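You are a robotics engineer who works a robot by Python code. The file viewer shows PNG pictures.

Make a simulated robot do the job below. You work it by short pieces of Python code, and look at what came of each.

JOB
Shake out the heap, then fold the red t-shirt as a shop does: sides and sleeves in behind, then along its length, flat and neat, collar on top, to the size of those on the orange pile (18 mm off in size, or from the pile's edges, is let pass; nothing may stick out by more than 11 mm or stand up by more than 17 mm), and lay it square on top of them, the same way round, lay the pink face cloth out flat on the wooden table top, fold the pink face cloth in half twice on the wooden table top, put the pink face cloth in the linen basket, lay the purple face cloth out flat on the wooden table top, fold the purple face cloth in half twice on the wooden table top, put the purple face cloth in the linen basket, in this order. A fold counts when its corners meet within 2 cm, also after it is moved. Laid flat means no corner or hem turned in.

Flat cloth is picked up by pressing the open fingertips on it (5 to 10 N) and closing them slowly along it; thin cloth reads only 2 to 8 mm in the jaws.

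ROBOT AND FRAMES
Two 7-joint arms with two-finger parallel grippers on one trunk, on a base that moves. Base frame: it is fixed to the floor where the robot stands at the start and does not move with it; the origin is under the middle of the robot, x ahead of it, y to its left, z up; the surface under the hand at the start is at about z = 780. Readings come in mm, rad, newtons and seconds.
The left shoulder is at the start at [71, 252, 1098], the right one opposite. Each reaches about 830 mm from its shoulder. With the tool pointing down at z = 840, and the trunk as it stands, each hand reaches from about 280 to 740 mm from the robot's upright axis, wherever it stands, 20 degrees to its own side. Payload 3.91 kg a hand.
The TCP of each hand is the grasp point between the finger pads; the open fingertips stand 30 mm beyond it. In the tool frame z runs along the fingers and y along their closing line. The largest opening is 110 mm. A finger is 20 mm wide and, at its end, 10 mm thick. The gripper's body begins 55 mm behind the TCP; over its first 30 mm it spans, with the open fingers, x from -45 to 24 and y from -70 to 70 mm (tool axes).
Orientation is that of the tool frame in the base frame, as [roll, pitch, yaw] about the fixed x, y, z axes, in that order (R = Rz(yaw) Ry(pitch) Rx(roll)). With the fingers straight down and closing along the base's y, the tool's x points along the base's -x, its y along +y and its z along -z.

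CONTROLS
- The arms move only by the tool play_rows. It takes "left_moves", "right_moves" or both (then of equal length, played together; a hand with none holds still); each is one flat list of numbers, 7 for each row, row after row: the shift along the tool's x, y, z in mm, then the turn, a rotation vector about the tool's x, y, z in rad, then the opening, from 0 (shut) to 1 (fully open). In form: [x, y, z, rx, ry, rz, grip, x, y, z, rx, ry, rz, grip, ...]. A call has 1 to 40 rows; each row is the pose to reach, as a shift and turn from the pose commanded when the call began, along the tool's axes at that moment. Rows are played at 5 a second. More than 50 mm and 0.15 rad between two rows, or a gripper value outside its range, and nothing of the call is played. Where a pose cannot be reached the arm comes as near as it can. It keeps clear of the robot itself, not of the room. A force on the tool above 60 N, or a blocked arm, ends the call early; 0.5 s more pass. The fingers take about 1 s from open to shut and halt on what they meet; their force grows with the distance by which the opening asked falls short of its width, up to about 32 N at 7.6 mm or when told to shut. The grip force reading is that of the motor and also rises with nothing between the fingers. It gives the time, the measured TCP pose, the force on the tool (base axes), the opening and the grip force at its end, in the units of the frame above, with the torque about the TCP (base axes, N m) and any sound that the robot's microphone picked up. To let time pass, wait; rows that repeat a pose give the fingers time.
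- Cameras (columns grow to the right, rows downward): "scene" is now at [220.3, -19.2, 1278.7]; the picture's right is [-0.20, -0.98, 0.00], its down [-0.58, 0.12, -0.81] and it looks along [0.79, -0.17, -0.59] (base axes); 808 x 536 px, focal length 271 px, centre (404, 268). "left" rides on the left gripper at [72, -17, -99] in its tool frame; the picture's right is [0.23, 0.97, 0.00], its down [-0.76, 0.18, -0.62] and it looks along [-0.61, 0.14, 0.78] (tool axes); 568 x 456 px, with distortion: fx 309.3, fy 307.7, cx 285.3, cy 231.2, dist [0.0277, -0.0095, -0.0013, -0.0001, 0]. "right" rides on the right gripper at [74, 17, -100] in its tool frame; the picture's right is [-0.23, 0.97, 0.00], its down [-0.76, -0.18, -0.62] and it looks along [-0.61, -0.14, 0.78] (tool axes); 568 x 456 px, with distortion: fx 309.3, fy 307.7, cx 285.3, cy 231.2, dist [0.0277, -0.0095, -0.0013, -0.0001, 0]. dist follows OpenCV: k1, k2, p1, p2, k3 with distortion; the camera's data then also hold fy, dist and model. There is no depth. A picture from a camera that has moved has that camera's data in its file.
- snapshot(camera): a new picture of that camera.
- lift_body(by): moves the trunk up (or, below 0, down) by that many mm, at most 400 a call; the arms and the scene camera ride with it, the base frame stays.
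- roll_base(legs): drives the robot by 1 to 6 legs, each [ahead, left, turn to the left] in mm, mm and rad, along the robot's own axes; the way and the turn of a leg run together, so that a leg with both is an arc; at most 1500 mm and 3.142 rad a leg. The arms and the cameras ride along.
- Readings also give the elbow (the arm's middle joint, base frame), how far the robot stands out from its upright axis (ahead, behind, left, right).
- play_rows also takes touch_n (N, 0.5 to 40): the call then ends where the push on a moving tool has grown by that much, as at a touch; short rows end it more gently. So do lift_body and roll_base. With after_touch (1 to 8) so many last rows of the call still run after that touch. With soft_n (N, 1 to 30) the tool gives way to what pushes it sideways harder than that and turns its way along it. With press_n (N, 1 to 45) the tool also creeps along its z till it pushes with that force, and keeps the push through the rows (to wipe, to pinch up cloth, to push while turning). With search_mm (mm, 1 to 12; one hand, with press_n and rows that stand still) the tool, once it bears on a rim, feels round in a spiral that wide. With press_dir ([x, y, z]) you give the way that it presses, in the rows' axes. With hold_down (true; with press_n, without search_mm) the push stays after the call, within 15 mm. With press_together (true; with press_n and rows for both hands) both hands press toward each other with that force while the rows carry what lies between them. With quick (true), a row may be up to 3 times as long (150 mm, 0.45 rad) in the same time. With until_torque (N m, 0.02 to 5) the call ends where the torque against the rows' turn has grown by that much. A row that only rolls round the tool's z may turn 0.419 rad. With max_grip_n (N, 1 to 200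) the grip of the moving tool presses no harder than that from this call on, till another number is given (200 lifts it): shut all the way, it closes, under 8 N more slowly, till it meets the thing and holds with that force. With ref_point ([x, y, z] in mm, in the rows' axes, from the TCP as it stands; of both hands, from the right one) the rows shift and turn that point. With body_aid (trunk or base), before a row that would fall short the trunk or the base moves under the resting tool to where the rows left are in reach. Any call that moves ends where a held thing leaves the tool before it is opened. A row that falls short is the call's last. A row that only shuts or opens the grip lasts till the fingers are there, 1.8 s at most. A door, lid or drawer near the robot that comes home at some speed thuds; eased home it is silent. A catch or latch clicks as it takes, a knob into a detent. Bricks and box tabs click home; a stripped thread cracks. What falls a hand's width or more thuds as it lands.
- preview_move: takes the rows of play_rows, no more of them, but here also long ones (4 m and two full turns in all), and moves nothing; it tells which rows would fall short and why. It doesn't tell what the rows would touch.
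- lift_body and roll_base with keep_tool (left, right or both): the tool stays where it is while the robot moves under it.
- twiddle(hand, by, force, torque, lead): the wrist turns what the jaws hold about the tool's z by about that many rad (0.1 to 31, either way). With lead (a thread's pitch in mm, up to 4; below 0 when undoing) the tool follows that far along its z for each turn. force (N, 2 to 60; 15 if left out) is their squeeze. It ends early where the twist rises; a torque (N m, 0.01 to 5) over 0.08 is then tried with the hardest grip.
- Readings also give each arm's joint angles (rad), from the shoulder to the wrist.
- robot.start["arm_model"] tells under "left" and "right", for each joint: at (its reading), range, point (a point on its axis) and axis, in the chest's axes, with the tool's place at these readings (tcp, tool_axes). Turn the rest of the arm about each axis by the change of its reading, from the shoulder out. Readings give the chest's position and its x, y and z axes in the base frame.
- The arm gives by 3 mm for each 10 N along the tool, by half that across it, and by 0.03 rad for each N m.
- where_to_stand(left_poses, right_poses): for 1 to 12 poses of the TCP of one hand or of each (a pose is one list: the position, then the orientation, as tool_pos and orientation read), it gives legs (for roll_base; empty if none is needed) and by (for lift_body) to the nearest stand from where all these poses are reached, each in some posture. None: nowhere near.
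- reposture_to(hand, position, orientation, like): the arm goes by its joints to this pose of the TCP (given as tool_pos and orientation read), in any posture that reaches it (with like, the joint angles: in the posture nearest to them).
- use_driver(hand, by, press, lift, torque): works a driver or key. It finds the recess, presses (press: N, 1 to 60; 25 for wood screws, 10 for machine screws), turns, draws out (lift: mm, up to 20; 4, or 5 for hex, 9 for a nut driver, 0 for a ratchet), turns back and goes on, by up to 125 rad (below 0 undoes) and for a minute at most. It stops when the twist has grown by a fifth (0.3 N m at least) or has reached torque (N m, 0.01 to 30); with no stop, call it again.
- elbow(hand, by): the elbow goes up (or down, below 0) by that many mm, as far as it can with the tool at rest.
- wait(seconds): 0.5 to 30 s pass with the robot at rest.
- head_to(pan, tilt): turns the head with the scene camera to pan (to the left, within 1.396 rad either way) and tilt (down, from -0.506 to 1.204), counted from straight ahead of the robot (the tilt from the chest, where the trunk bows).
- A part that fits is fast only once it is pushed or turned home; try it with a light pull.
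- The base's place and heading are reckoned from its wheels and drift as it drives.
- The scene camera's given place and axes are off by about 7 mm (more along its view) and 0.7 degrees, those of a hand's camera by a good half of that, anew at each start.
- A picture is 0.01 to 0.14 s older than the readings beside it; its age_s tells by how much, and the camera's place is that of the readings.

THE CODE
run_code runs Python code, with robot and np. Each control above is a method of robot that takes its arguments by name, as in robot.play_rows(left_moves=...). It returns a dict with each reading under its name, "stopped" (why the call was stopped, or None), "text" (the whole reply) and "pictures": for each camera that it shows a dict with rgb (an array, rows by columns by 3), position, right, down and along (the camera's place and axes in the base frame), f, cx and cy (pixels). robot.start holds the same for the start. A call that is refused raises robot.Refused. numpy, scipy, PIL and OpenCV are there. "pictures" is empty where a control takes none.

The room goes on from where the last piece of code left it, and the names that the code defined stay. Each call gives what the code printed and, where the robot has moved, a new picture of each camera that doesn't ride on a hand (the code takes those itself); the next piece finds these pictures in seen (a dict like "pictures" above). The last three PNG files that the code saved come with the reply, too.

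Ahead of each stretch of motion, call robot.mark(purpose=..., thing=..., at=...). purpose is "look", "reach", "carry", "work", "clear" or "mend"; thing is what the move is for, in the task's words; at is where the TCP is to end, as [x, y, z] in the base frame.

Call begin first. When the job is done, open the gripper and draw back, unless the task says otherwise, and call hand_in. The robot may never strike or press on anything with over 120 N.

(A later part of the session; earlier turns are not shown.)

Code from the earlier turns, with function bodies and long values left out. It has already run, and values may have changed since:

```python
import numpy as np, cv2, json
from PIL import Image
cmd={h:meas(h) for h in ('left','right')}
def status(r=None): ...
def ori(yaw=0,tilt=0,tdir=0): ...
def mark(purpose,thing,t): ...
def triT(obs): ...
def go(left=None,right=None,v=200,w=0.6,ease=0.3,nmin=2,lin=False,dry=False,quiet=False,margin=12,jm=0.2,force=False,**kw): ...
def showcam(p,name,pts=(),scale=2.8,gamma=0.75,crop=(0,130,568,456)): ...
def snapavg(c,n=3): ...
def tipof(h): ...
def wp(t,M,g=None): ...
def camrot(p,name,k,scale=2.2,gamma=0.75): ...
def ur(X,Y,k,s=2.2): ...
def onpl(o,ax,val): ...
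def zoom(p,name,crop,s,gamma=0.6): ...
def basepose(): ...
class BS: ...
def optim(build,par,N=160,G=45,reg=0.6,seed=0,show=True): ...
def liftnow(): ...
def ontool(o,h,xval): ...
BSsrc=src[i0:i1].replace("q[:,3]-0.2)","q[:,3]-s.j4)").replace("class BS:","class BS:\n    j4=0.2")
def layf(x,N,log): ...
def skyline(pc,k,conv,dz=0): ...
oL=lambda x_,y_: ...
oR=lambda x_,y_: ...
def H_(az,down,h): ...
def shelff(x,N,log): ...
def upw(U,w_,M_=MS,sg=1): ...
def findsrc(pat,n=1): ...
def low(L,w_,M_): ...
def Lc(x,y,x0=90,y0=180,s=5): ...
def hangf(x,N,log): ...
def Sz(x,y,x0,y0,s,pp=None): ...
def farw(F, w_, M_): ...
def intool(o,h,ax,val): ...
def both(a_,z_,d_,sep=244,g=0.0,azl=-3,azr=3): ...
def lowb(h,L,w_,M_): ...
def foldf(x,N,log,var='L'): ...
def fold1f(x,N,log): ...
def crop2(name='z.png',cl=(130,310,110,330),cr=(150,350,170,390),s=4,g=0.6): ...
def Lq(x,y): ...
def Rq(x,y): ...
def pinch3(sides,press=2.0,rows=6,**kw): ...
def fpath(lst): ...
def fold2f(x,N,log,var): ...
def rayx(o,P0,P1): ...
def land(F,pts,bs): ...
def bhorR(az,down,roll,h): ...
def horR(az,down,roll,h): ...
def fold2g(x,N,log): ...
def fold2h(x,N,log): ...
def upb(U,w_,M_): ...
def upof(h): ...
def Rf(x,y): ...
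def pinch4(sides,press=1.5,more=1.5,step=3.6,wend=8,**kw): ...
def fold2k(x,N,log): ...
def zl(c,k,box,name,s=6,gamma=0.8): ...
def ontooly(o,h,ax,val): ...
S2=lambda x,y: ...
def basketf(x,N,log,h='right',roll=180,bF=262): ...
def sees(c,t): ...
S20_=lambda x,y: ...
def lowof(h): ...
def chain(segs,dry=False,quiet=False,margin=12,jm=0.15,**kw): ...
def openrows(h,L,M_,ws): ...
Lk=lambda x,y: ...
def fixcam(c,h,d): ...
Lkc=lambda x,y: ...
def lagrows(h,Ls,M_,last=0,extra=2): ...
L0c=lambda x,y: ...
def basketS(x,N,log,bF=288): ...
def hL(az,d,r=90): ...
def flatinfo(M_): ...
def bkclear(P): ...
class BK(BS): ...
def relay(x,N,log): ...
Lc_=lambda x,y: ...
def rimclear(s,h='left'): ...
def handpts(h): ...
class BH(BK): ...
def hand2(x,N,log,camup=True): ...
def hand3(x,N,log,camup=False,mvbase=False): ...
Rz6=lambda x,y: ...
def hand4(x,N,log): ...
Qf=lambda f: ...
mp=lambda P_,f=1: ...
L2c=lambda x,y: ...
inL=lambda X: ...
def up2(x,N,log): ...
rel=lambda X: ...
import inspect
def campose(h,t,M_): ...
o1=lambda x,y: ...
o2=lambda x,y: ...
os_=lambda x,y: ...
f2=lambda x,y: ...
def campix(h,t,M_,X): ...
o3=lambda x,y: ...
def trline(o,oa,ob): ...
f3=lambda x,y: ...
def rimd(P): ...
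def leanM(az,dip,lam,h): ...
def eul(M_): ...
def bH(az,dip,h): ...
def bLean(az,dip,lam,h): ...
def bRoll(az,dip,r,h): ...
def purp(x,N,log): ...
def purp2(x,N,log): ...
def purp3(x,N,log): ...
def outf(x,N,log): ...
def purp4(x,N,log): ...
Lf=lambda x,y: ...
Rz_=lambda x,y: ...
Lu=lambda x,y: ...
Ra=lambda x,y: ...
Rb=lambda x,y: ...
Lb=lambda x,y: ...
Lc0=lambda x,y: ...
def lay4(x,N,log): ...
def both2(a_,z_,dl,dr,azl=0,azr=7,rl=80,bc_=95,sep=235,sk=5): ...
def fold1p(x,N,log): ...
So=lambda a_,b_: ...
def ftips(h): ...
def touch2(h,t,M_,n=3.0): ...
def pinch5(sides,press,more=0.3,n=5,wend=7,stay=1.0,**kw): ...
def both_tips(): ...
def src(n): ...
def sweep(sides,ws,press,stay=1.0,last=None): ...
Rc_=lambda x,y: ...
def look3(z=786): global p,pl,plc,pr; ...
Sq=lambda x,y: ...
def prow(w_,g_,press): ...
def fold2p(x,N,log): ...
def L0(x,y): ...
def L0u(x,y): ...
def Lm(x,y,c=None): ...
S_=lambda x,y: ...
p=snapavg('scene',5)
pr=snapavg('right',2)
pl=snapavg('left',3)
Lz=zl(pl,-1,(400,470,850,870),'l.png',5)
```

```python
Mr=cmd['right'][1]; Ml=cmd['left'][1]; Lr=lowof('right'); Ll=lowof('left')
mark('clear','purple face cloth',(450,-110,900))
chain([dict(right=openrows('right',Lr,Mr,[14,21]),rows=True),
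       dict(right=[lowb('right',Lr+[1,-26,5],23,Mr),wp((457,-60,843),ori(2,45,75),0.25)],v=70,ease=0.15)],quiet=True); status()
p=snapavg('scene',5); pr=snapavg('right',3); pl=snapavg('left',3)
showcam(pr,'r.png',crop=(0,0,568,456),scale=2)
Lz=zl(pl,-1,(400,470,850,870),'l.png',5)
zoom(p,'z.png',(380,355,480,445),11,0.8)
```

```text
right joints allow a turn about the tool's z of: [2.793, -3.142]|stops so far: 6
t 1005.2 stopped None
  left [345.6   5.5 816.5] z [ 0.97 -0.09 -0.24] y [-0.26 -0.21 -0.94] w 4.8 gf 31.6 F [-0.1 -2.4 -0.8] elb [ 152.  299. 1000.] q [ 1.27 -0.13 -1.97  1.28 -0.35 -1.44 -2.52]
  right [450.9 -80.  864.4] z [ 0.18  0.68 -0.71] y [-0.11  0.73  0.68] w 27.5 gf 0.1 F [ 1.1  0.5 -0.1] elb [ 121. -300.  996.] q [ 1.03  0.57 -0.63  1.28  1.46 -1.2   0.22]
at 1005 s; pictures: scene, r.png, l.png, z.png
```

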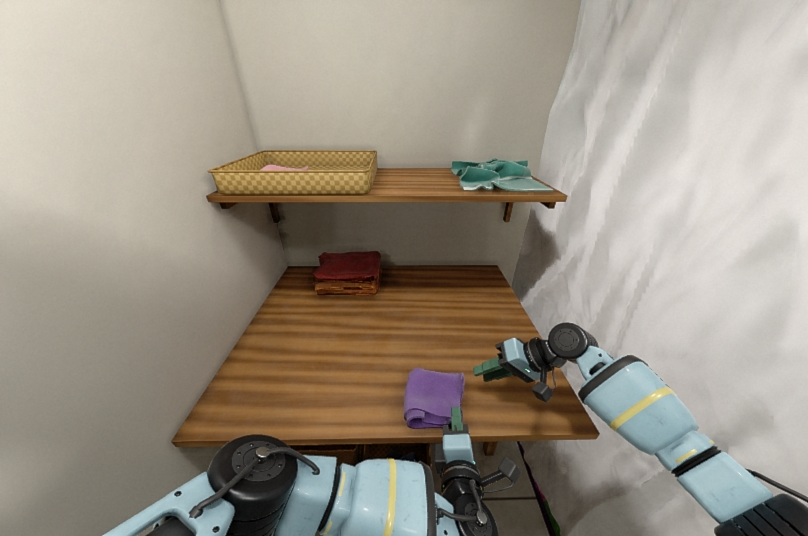

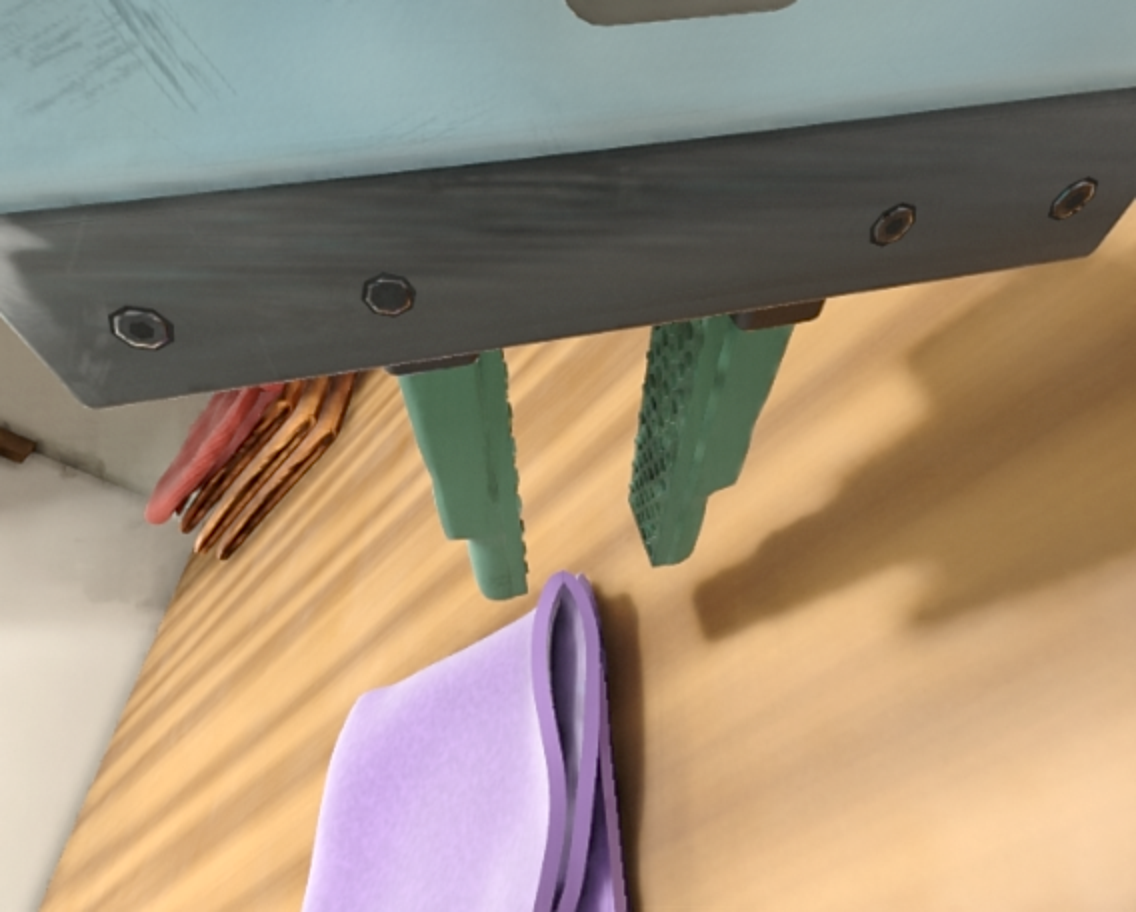

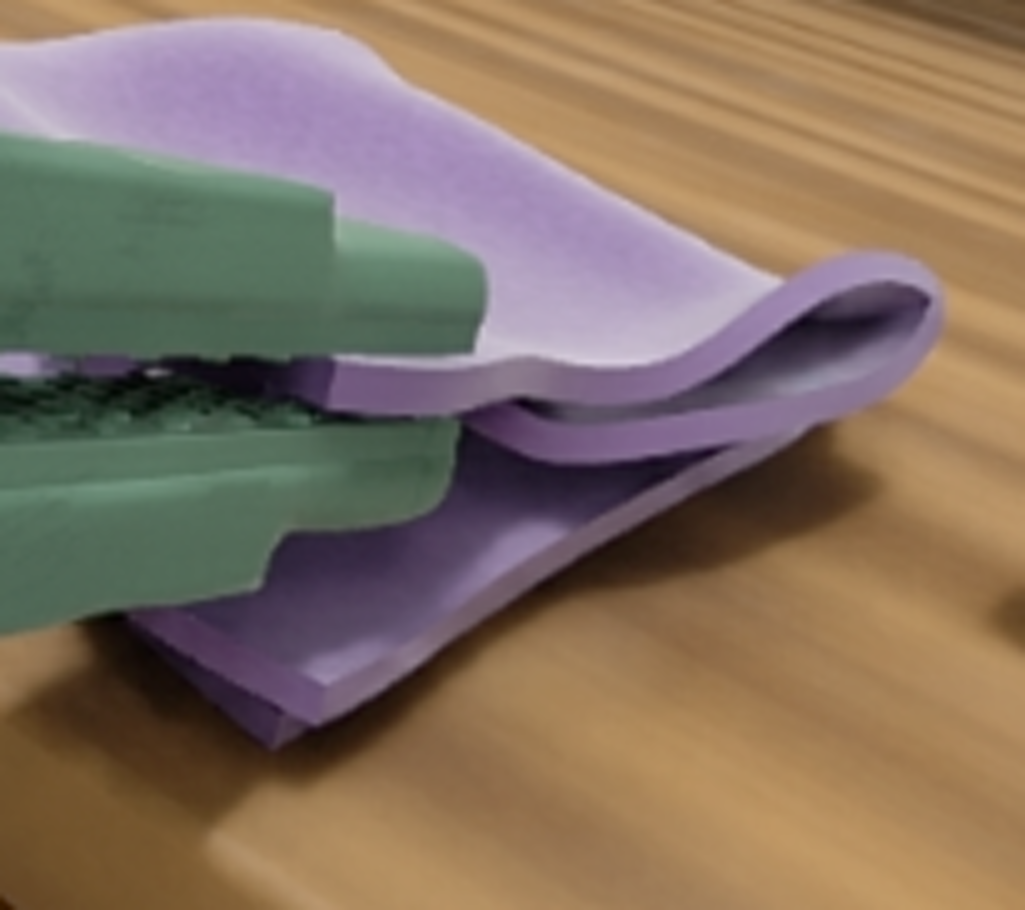

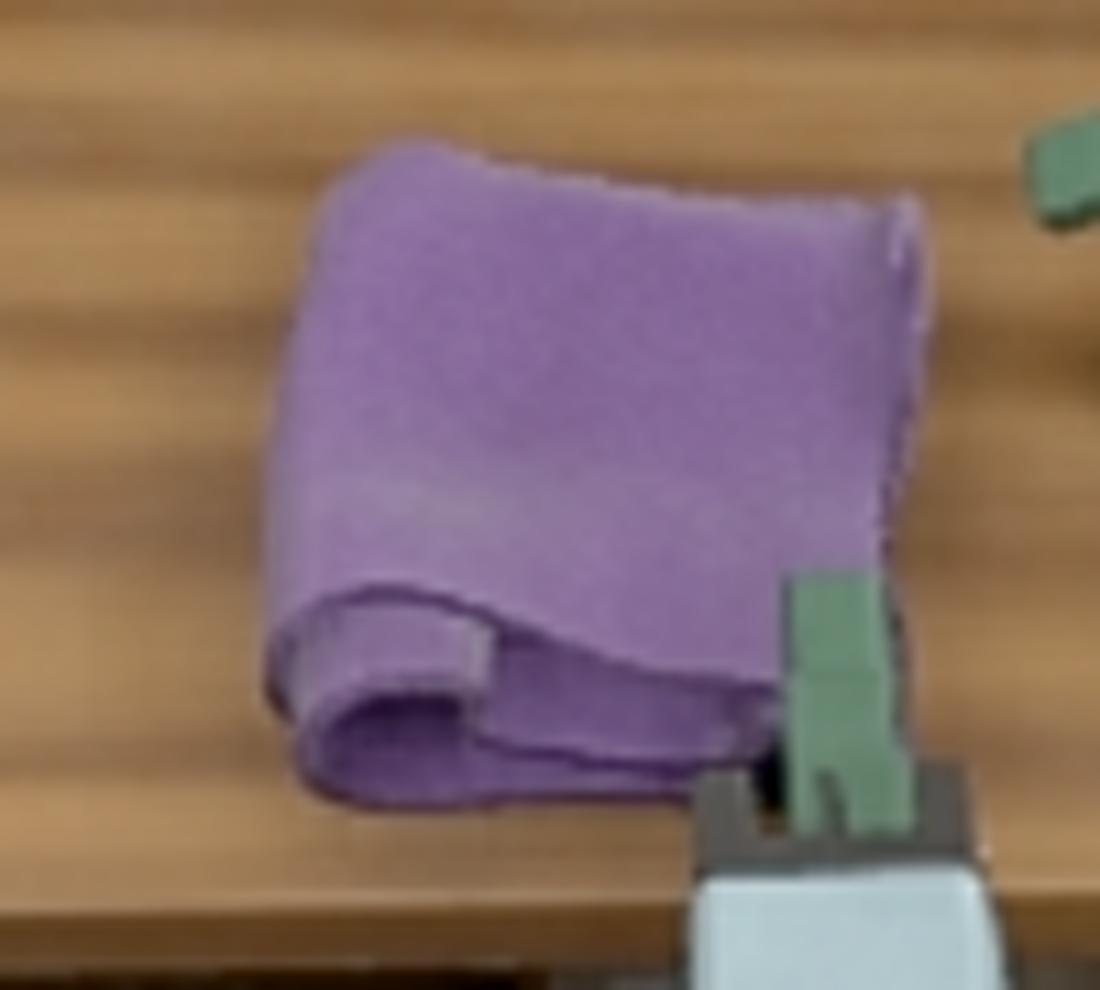

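```python
mark('clear','purple face cloth',(336,-39,822))
chain([dict(left=openrows('left',Ll+[-1,-1,0],Ml,[13,17]),rows=True),
       dict(left=[lowb('left',Ll+[-1,-36,1],17,Ml),lowb('left',Ll+[-12,-42,6],20,horR(-7,16,162,'left'))],right=[wp((450,-80,858),ori(1,43,64),0.3),wp((446,-90,868),ori(0,41,56),0.33)],v=55,ease=0.2)],jm=0.1)
robot.wait(seconds=0.8)
p=snapavg('scene',6); pr=snapavg('right',3); pl=snapavg('left',3)
showcam(pr,'r.png',crop=(0,0,568,456),scale=2)
camrot(pl,'l.png',-1,2.2,0.8)
zoom(p,'z.png',(380,355,480,445),11,0.8)
```

```text
sim left ikerr 0.2 jm 0.16 j2 {'table': (56, 'body')} q [ 1.26 -0.21 -1.92  1.24 -0.32 -1.42 -2.51] elb [ 146.  272. 1002.]
  sim right ikerr 0.1 jm 0.8 j6 {'curtain': (63, 'elbow')} q [ 0.95  0.72 -0.64  1.6   1.23 -1.09  0.47] elb [  89. -343. 1002.]
  arm-arm 61
left joints allow a turn about the tool's z of: [0.698, -2.793]|right joints allow a turn about the tool's z of: [3.316, -3.491]|stops so far: 6
t 1008.4 stopped None
  left [335.3 -33.9 829.7] z [ 0.95 -0.12 -0.28] y [-0.3  -0.28 -0.91] w 20.2 gf 0.1 F [-0.2 -2.2 -0.9] elb [ 145.  273. 1001.] q [ 1.26 -0.21 -1.92  1.24 -0.33 -1.42 -2.51]
  right [ 435.2 -105.1  890.3] z [ 0.37  0.54 -0.75] y [-0.11  0.83  0.54] w 35.5 gf 0.0 F [ 0.9  0.7 -0.1] elb [  89. -342. 1001.] q [ 0.95  0.71 -0.63  1.6   1.23 -1.09  0.47]
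at 1009 s; pictures: scene, r.png, l.png, z.png
```

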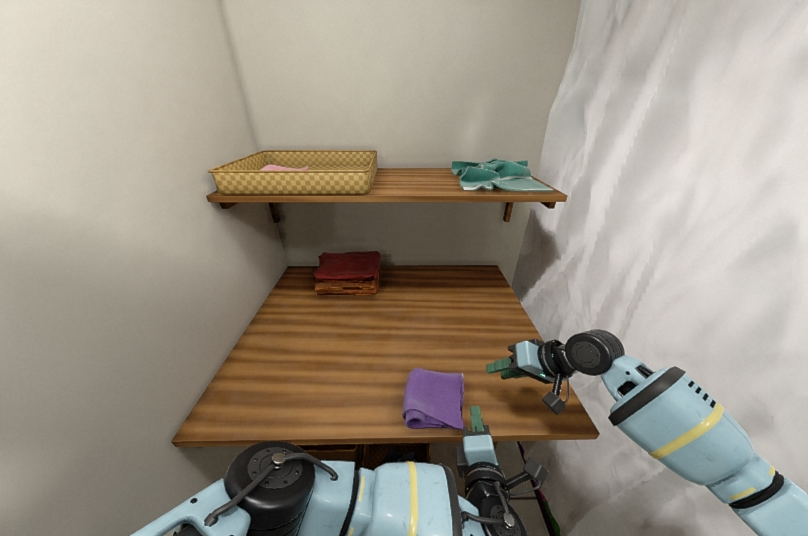

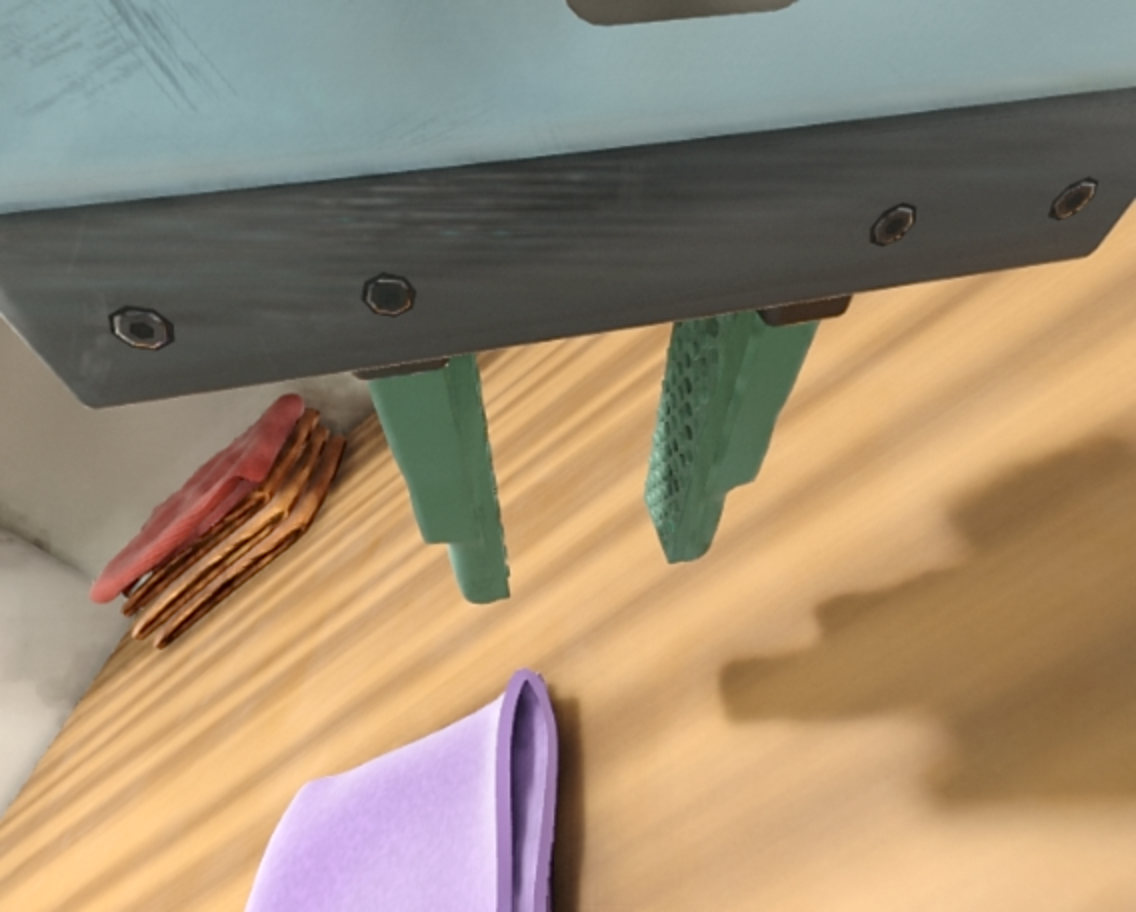

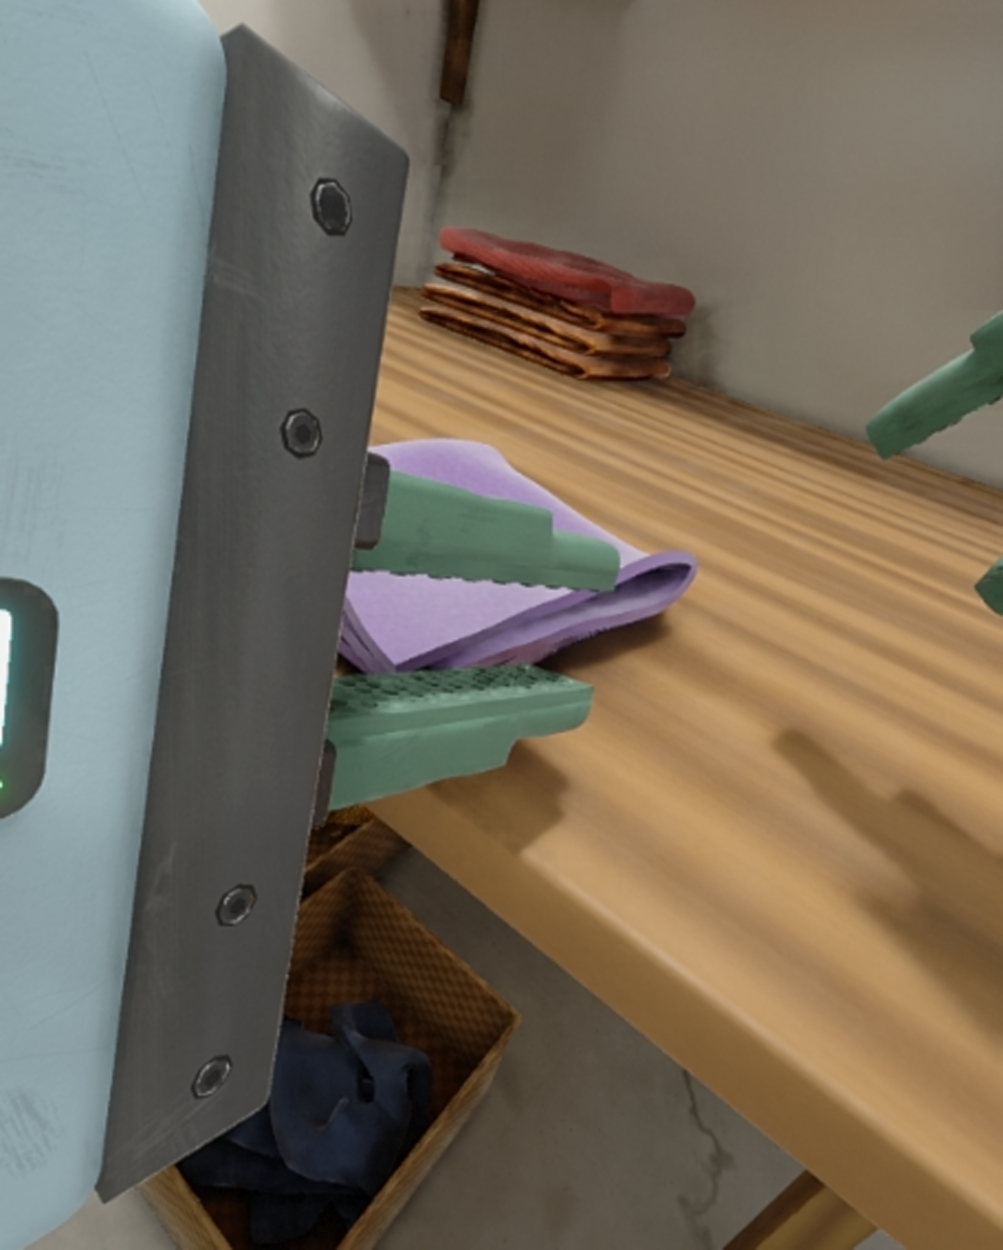

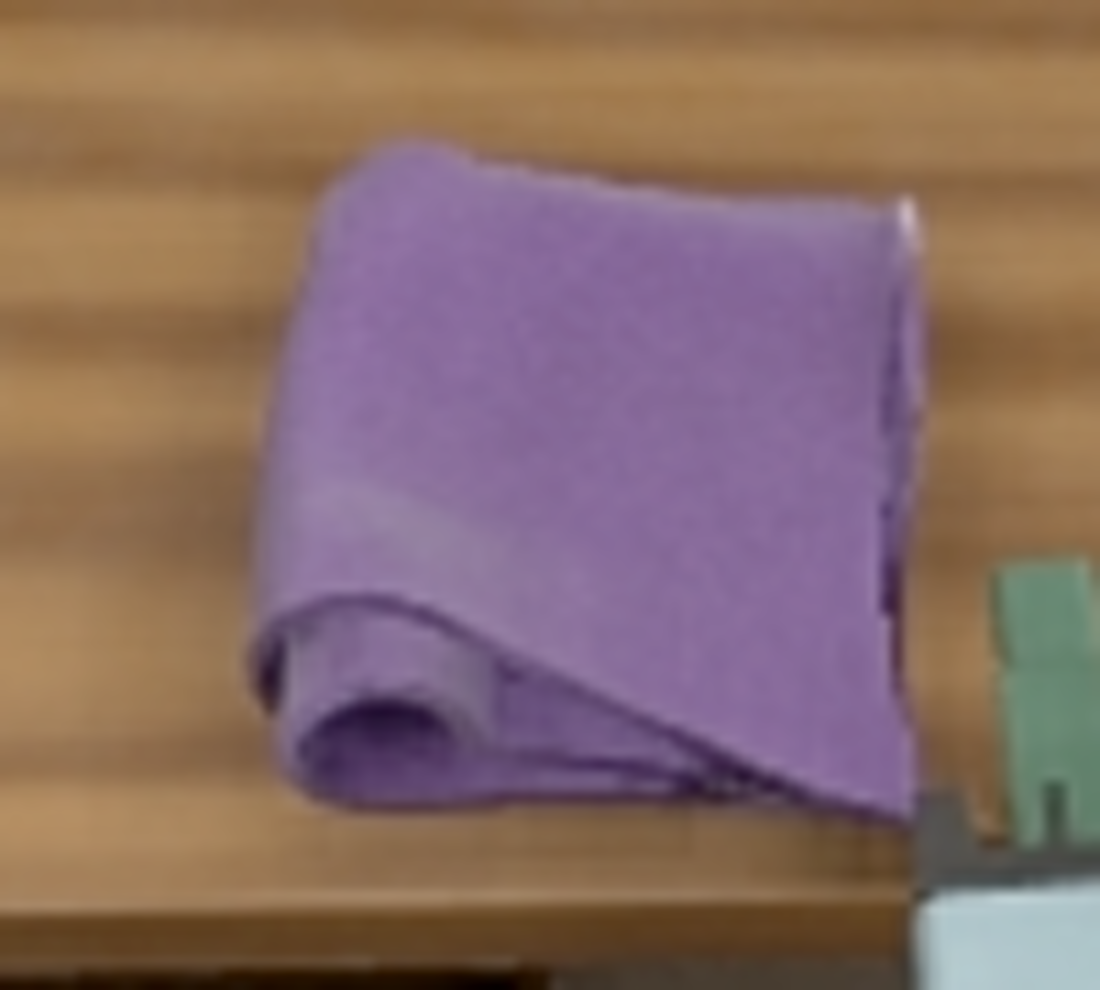

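```python
print(BSsrc); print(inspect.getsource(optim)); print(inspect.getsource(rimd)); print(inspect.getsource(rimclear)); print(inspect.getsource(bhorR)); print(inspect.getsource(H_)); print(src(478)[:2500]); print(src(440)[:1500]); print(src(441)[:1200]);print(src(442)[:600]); print(liftnow(),basepose())
```

```text
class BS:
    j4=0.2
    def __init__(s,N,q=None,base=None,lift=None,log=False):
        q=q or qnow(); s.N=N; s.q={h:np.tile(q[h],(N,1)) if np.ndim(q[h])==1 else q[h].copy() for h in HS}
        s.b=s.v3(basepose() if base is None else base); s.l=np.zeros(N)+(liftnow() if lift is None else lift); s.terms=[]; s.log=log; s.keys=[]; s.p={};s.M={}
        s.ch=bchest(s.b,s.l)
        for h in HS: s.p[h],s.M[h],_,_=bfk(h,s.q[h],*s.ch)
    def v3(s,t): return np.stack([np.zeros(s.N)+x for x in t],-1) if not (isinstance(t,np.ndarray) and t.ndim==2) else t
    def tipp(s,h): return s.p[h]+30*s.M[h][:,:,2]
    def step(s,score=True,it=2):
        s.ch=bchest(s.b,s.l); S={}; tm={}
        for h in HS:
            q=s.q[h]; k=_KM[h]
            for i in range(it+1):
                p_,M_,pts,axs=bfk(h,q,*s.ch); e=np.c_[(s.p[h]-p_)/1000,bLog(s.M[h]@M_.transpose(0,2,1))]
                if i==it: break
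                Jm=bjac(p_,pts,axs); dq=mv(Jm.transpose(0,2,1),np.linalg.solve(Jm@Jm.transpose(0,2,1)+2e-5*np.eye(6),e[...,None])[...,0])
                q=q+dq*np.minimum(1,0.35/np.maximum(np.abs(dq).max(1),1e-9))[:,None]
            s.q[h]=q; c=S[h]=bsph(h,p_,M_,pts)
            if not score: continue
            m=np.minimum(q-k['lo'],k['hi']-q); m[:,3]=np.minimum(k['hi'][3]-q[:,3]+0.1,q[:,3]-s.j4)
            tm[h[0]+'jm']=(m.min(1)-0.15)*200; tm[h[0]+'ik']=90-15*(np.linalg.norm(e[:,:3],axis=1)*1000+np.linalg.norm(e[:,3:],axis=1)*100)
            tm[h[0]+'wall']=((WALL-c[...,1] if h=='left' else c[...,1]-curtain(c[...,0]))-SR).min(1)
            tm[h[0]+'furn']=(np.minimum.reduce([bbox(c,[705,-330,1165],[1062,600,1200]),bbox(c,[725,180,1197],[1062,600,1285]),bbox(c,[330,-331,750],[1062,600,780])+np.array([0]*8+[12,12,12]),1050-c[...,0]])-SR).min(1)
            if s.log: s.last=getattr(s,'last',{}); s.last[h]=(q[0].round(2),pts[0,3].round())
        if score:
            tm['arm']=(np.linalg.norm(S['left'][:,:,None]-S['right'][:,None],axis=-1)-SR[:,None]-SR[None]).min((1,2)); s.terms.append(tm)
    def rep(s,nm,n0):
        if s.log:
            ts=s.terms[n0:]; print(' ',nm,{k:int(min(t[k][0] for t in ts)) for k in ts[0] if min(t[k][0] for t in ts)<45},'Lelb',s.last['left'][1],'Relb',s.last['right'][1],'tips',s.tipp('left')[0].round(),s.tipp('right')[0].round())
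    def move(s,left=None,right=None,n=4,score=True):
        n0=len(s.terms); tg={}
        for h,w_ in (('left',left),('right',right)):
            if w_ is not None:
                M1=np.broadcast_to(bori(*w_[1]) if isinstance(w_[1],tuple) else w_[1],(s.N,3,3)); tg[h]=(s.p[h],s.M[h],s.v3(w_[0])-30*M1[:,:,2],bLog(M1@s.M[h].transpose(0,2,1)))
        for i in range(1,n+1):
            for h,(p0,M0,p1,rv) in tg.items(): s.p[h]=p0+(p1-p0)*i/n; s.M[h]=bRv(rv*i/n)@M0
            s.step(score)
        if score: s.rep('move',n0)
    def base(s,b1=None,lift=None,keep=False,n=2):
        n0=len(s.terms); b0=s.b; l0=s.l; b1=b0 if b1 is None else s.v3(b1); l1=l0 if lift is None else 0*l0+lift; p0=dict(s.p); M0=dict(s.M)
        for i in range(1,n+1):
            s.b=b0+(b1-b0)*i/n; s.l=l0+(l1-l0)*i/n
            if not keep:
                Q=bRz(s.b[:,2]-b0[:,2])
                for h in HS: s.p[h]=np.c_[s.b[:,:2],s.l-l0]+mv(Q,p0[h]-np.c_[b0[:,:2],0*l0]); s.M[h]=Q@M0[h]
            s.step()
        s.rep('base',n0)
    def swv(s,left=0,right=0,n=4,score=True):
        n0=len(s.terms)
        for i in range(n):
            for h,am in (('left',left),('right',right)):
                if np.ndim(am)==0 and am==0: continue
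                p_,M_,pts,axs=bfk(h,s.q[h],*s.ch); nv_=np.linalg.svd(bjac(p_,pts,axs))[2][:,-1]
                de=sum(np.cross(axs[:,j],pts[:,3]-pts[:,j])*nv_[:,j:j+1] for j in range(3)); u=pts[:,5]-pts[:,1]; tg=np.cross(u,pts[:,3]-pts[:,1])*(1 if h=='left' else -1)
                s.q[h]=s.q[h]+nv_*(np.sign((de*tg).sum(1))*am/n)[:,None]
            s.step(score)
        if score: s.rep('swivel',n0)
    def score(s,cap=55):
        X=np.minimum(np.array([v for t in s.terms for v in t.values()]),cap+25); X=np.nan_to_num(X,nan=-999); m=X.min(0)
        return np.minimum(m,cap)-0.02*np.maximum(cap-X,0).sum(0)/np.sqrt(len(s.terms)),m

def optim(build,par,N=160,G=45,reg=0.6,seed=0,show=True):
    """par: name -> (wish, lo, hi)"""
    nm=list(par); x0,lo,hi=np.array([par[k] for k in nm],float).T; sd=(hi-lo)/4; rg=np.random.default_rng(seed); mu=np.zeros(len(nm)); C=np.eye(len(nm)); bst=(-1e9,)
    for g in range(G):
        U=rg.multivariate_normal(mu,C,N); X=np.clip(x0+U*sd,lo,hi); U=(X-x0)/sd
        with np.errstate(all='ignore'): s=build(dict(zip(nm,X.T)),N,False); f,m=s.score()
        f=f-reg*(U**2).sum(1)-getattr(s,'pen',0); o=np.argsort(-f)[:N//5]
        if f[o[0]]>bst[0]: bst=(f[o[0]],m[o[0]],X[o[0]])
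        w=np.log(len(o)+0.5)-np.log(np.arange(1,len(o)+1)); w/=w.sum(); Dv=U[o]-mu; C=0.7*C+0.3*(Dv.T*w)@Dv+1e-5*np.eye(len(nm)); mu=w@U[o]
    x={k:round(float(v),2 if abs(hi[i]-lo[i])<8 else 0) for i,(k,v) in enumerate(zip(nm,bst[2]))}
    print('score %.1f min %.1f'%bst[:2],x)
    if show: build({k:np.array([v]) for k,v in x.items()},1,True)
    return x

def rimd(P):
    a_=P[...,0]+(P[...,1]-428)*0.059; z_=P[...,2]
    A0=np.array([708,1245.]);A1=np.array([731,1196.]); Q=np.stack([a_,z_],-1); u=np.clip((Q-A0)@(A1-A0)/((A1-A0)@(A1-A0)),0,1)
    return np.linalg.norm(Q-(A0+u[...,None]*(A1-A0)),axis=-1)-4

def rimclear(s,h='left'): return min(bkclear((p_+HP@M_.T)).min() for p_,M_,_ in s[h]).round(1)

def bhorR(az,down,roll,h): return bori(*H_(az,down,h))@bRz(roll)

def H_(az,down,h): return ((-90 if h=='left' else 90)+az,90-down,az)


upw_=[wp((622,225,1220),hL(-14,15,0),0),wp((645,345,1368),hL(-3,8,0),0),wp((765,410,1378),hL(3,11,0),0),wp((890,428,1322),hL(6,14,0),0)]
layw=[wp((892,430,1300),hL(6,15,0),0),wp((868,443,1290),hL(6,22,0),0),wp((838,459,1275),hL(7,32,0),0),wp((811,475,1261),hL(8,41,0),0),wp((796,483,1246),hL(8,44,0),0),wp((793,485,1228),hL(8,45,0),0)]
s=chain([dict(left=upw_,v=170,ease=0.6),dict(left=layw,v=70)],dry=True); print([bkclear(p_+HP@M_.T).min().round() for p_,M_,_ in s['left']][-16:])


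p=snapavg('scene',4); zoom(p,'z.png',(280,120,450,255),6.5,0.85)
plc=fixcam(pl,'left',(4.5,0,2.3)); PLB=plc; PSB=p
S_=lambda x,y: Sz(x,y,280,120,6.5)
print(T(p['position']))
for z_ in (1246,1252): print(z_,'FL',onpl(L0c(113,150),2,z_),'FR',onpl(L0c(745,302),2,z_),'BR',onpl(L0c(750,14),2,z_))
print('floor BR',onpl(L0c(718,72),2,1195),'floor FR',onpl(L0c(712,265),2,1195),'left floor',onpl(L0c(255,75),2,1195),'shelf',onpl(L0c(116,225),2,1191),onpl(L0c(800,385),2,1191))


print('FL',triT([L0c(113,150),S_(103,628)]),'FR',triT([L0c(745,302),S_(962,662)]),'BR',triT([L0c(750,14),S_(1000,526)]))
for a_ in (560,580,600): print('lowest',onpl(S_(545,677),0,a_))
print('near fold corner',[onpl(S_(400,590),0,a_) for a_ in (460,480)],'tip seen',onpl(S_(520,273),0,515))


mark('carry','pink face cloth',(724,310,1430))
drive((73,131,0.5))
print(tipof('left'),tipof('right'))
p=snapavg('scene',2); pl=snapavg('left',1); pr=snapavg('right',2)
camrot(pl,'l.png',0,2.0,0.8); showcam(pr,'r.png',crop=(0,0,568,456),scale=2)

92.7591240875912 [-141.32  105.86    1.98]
at 1009 s; pictures: none, as the robot has not moved
```

```python
def carryP(x,N,log):
    s=BS(N,log=log); o=np.zeros(N); s.j4=0.15; b0=basepose(); l0=liftnow()
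    def q(): 
        if log: print('    q',s.q['left'][0].round(2))
    Hh=lambda az,d,r: bhorR(o+az,o+d,o+r,'left')
    s.move(((o+335,o-5,o+845),Hh(-5,20,100)),n=3)
    s.move(((o+335,o+40,o+810),Hh(x['az'],x['d'],20)),n=3); q()
    s.move(((o+375,o+48,o+762),Hh(x['az'],x['d'],0)),n=2); q()
    s.move(((o+325,o+48,o+762),Hh(x['az'],x['d'],0)),n=2); q()
    s.move(((o+335,o+48,o+795),Hh(x['az'],x['d'],0)),n=2); q()
    s.move(((o+400,o+70,o+900),Hh(x['az'],x['d']-5,0)),n=2); q()
    s.base(None,lift=x['lift'],n=1)
    s.move(((x['a1'],x['b1'],o+1150),Hh(x['az1'],x['d1'],0)),n=4); q()
    s.move(((x['a2'],x['b2'],o+1385),Hh(x['az2'],x['d2'],0)),n=4); q()
    s.base((x['ba'],x['bb'],x['bh']),n=3)
    s.move(((o+800,o+312,o+1378),Hh(3,11,0)),n=2); q()
    s.move(((o+898,o+315,o+1324),Hh(4,14,0)),n=3); q()
    s.move(((o+900,o+315,o+1303),Hh(4,15,0)),n=1); q()
    s.move(((o+846,o+315,o+1277),Hh(4,32,0)),n=2); q()
    s.move(((o+798,o+315,o+1221),Hh(4,46,0)),n=3); q()
    s.move(((o+765,o+315,o+1282),Hh(4,42,0)),n=2); q()
    return s
par=dict(az=(0,-8,8),d=(24,16,32),lift=(118,92,140),a1=(480,400,560),b1=(200,100,330),az1=(0,-25,15),d1=(12,0,30),a2=(510,450,560),b2=(290,200,360),az2=(0,-15,15),d2=(6,-10,20),ba=(68,40,71),bb=(110,55,150),bh=(0,-4,4))
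x=optim(carryP,par,N=120,G=25,reg=1.0)
```

```text
score -24.9 min -22.2 {'az': -1.0, 'd': 23.0, 'lift': 120.0, 'a1': 477.0, 'b1': 203.0, 'az1': 0.0, 'd1': 12.0, 'a2': 511.0, 'b2': 290.0, 'az2': 0.0, 'd2': 6.0, 'ba': 68.0, 'bb': 109.0, 'bh': 0.0}
  move {'ljm': 19} Lelb [111. 319. 953.] Relb [  87. -343. 1001.] tips [335.  -5. 845.] [445. -90. 868.]
  move {'ljm': 44} Lelb [ 28. 334. 898.] Relb [  87. -343. 1001.] tips [335.  40. 810.] [445. -90. 868.]
    q [ 0.73 -0.   -1.28  1.54 -0.75 -1.3  -0.56]
  move {'ljm': 39} Lelb [ 27. 319. 899.] Relb [  87. -343. 1001.] tips [375.  48. 762.] [445. -90. 868.]
    q [ 0.72 -0.05 -1.19  1.29 -0.82 -1.1  -0.13]
  move {'ljm': 44} Lelb [ -2. 331. 887.] Relb [  87. -343. 1001.] tips [325.  48. 762.] [445. -90. 868.]
    q [ 0.63 -0.01 -1.23  1.43 -0.88 -1.18 -0.14]
  move {} Lelb [  6. 333. 889.] Relb [  87. -343. 1001.] tips [335.  48. 795.] [445. -90. 868.]
    q [ 0.65 -0.01 -1.21  1.52 -0.82 -1.22 -0.23]
  move {} Lelb [ 53. 344. 910.] Relb [  87. -343. 1001.] tips [400.  70. 900.] [445. -90. 868.]
    q [ 0.8   0.02 -1.1   1.67 -0.69 -1.25 -0.42]
  base {} Lelb [ 50. 344. 948.] Relb [  83. -336. 1034.] tips [400.  70. 927.] [445. -90. 895.]
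  move {} Lelb [ 128.  421. 1022.] Relb [  83. -336. 1034.] tips [ 477.  203. 1150.] [445. -90. 895.]
    q [ 1.06  0.22 -0.78  1.92 -0.21 -1.36 -0.76]
  move {} Lelb [ 191.  443. 1160.] Relb [  83. -336. 1034.] tips [ 511.  290. 1385.] [445. -90. 895.]
    q [ 1.51  0.27 -0.53  1.75  0.15 -1.42 -1.02]
  base {} Lelb [ 412.  434. 1160.] Relb [ 277. -340. 1034.] tips [ 726.  270. 1385.] [ 647. -107.  895.]
  move {} Lelb [ 419.  426. 1191.] Relb [ 277. -340. 1034.] tips [ 800.  312. 1378.] [ 647. -107.  895.]
    q [ 1.61  0.24 -0.53  1.4   0.16 -1.3  -1.07]
  move {'lfurn': -3} Lelb [ 428.  381. 1228.] Relb [ 277. -340. 1034.] tips [ 898.  315. 1324.] [ 647. -107.  895.]
    q [ 1.72  0.11 -0.56  0.82  0.14 -0.93 -1.1 ]
  move {'lfurn': -22} Lelb [ 427.  383. 1217.] Relb [ 277. -340. 1034.] tips [ 900.  315. 1303.] [ 647. -107.  895.]
    q [ 1.69  0.11 -0.56  0.82  0.14 -0.92 -1.09]
  move {'lfurn': -17} Lelb [ 426.  394. 1215.] Relb [ 277. -340. 1034.] tips [ 846.  315. 1277.] [ 647. -107.  895.]
    q [ 1.68  0.15 -0.53  0.99  0.28 -1.34 -1.16]
  move {'lfurn': -20} Lelb [ 423.  404. 1190.] Relb [ 277. -340. 1034.] tips [ 798.  315. 1221.] [ 647. -107.  895.]
    q [ 1.61  0.17 -0.51  1.13  0.36 -1.62 -1.16]
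  move {'ljm': 23, 'lfurn': 21} Lelb [ 423.  413. 1203.] Relb [ 277. -340. 1034.] tips [ 765.  315. 1282.] [ 647. -107.  895.]
    q [ 1.64  0.2  -0.49  1.29  0.37 -1.74 -1.13]
at 1009 s; pictures: none, as the robot has not moved
```

```python
mark('reach','purple face cloth',(312,0,851))
go(left=[wp((352,-26,834),horR(-6,17,135,'left'),0.35),wp((340,-2,842),horR(-4,18,100,'left'),0.62)],v=120,w=0.72,jm=0.12)
p=snapavg('scene',6); pl=snapavg('left',4); plc=fixcam(pl,'left',(4.5,0,2.3)); PL1=pl
camrot(pl,'l.png',0,2.2,0.8)
zoom(p,'z.png',(380,355,480,445),11,0.8)
```

```text
sim left ikerr 0.1 jm 0.2 j2 {'table': (72, 'body')} q [ 1.05 -0.06 -1.64  1.48 -0.54 -1.48 -1.71] elb [110. 318. 952.]
left joints allow a turn about the tool's z of: [1.92, -2.269]|stops so far: 6
t 1011.8 stopped None
  left [310.9   0.7 851.3] z [ 0.95 -0.07 -0.31] y [-0.12 -0.98 -0.16] w 69.0 gf 0.1 F [-0.  -2.3 -0.4] elb [112. 319. 952.] q [ 1.06 -0.06 -1.64  1.49 -0.54 -1.48 -1.7 ]
  right [ 435.2 -105.1  890.4] z [ 0.37  0.54 -0.75] y [-0.11  0.83  0.54] w 35.5 gf 0.1 F [ 0.8  0.5 -0.1] elb [  89. -342. 1001.] q [ 0.95  0.72 -0.63  1.6   1.23 -1.1   0.47]
at 1012 s; pictures: scene, l.png, z.png
```

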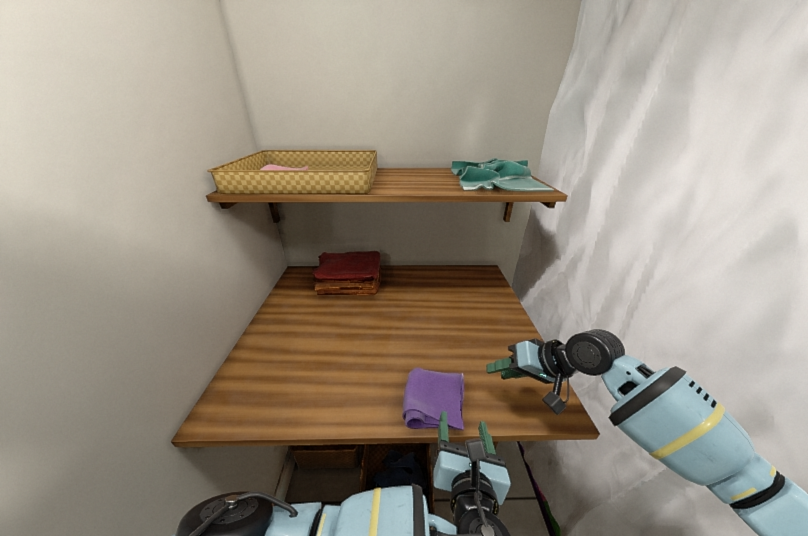

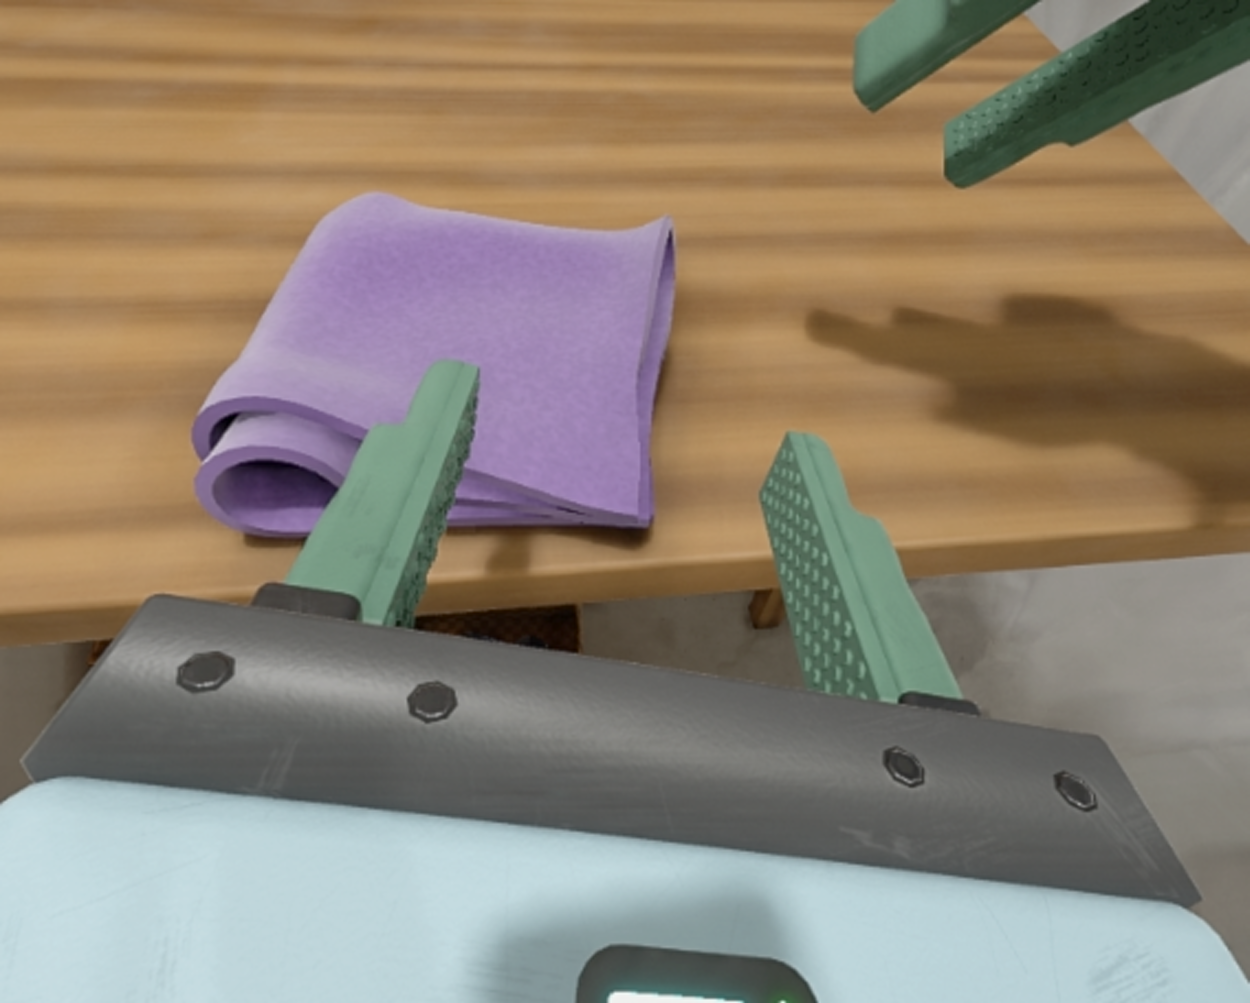

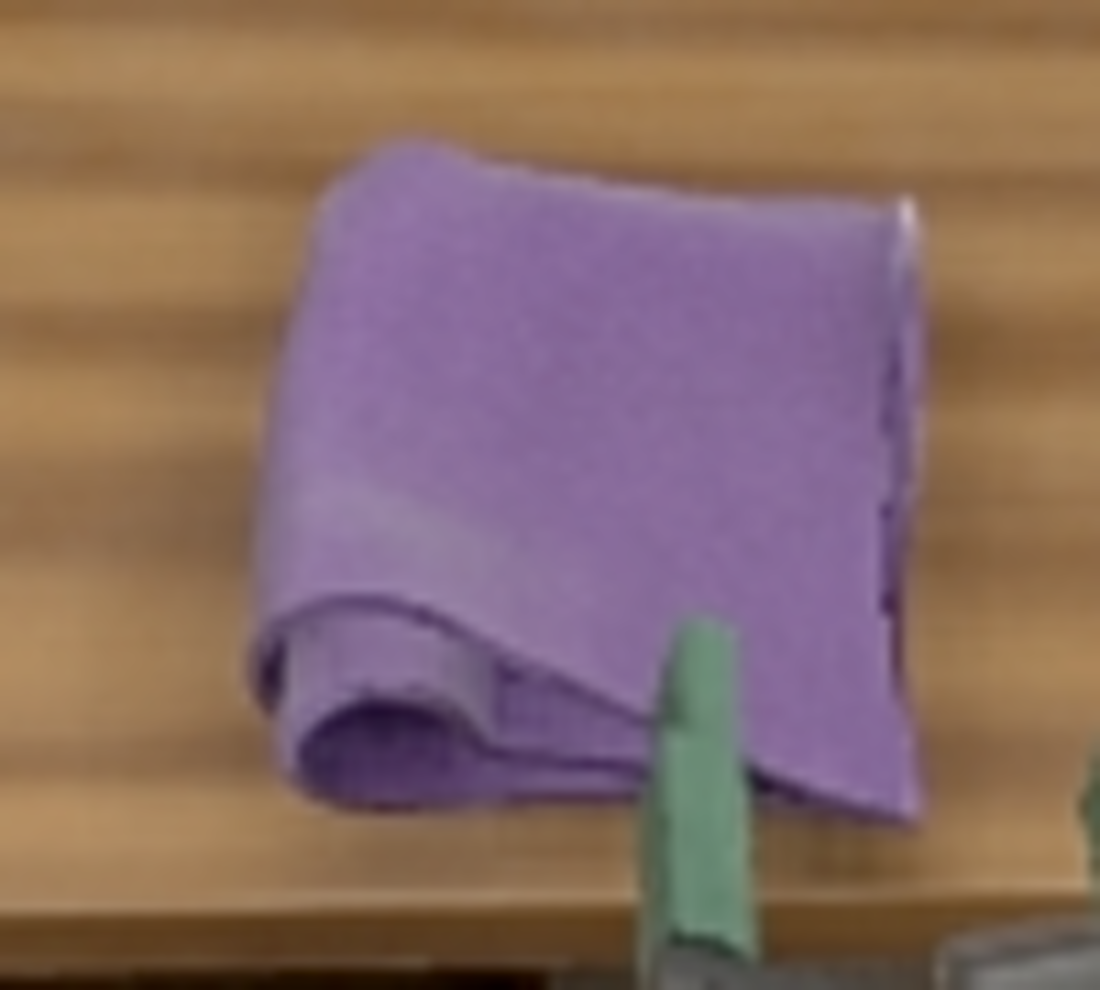

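```python
im=(255*(pl['rgb'][195:255,255:315]/255.)**0.8).astype(np.uint8); Image.fromarray(cv2.resize(im,None,fx=14,fy=14,interpolation=cv2.INTER_CUBIC)).save('l.png')
def L22(x,y,c=None): return ((c or PL1),(x+0.5)/2.2-0.5,(y+0.5)/2.2-0.5)
S_=lambda x,y: Sz(x,y,380,355,11)
print('top corner',triT([L22(640,522),S_(915,820)]),[onpl(L22(640,522),2,z_) for z_ in (790,794,798)])
print('2nd corner',[onpl(L22(653,518),2,z_) for z_ in (784,788)])
print('table edge',[onpl(L22(*q),2,780) for q in ((300,580),(500,570),(700,560))],[onpl(L22(*q),2,759) for q in ((450,615),(700,597))])
print('layer4 arch',triT([L22(250,402),S_(370,598)]),'layer3 arch',triT([L22(262,452),S_(378,700)]),'layer 2 edge',onpl(L22(470,523),2,787),onpl(L22(290,533),2,786))
print('far crease',triT([L22(668,218),S_(905,200)]),'far left',triT([L22(375,193),S_(415,140)]))
print('layer 4 edge',[onpl(L22(*q),2,z_) for q,z_ in (((470,472),803),((550,497),798),((360,428),812))])
```

```text
top corner (array([364.5, -11.9, 761.3]), [3.8, 3.8]) [array([342.9,  -6. , 790. ]), array([340.4,  -5.6, 794. ]), array([337.8,  -5.2, 798. ])]
2nd corner [array([348.1, -10.8, 784. ]), array([345.5, -10.3, 788. ])]
table edge [array([331.1,  91.8, 780. ]), array([333.1,  35.4, 780. ]), array([335.2, -24.6, 780. ])] [array([328.7,  52.9, 759. ]), array([333. , -27.3, 759. ])]
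layer4 arch (array([373.6, 100.5, 814.4]), [4.5, 4.5]) layer3 arch (array([359.3,  97.7, 807.3]), [2.5, 2.5]) layer 2 edge [345.3  44.1 787. ] [343.3  95.1 786. ]
far crease (array([497.6, -28. , 788. ]), [0.4, 0.4]) far left (array([502.5,  90.4, 794.7]), [2.6, 2.6])
layer 4 edge [array([352.2,  42.5, 803. ]), array([346.8,  20.2, 798. ]), array([360.9,  71.5, 812. ])]
at 1012 s; pictures: l.png
```

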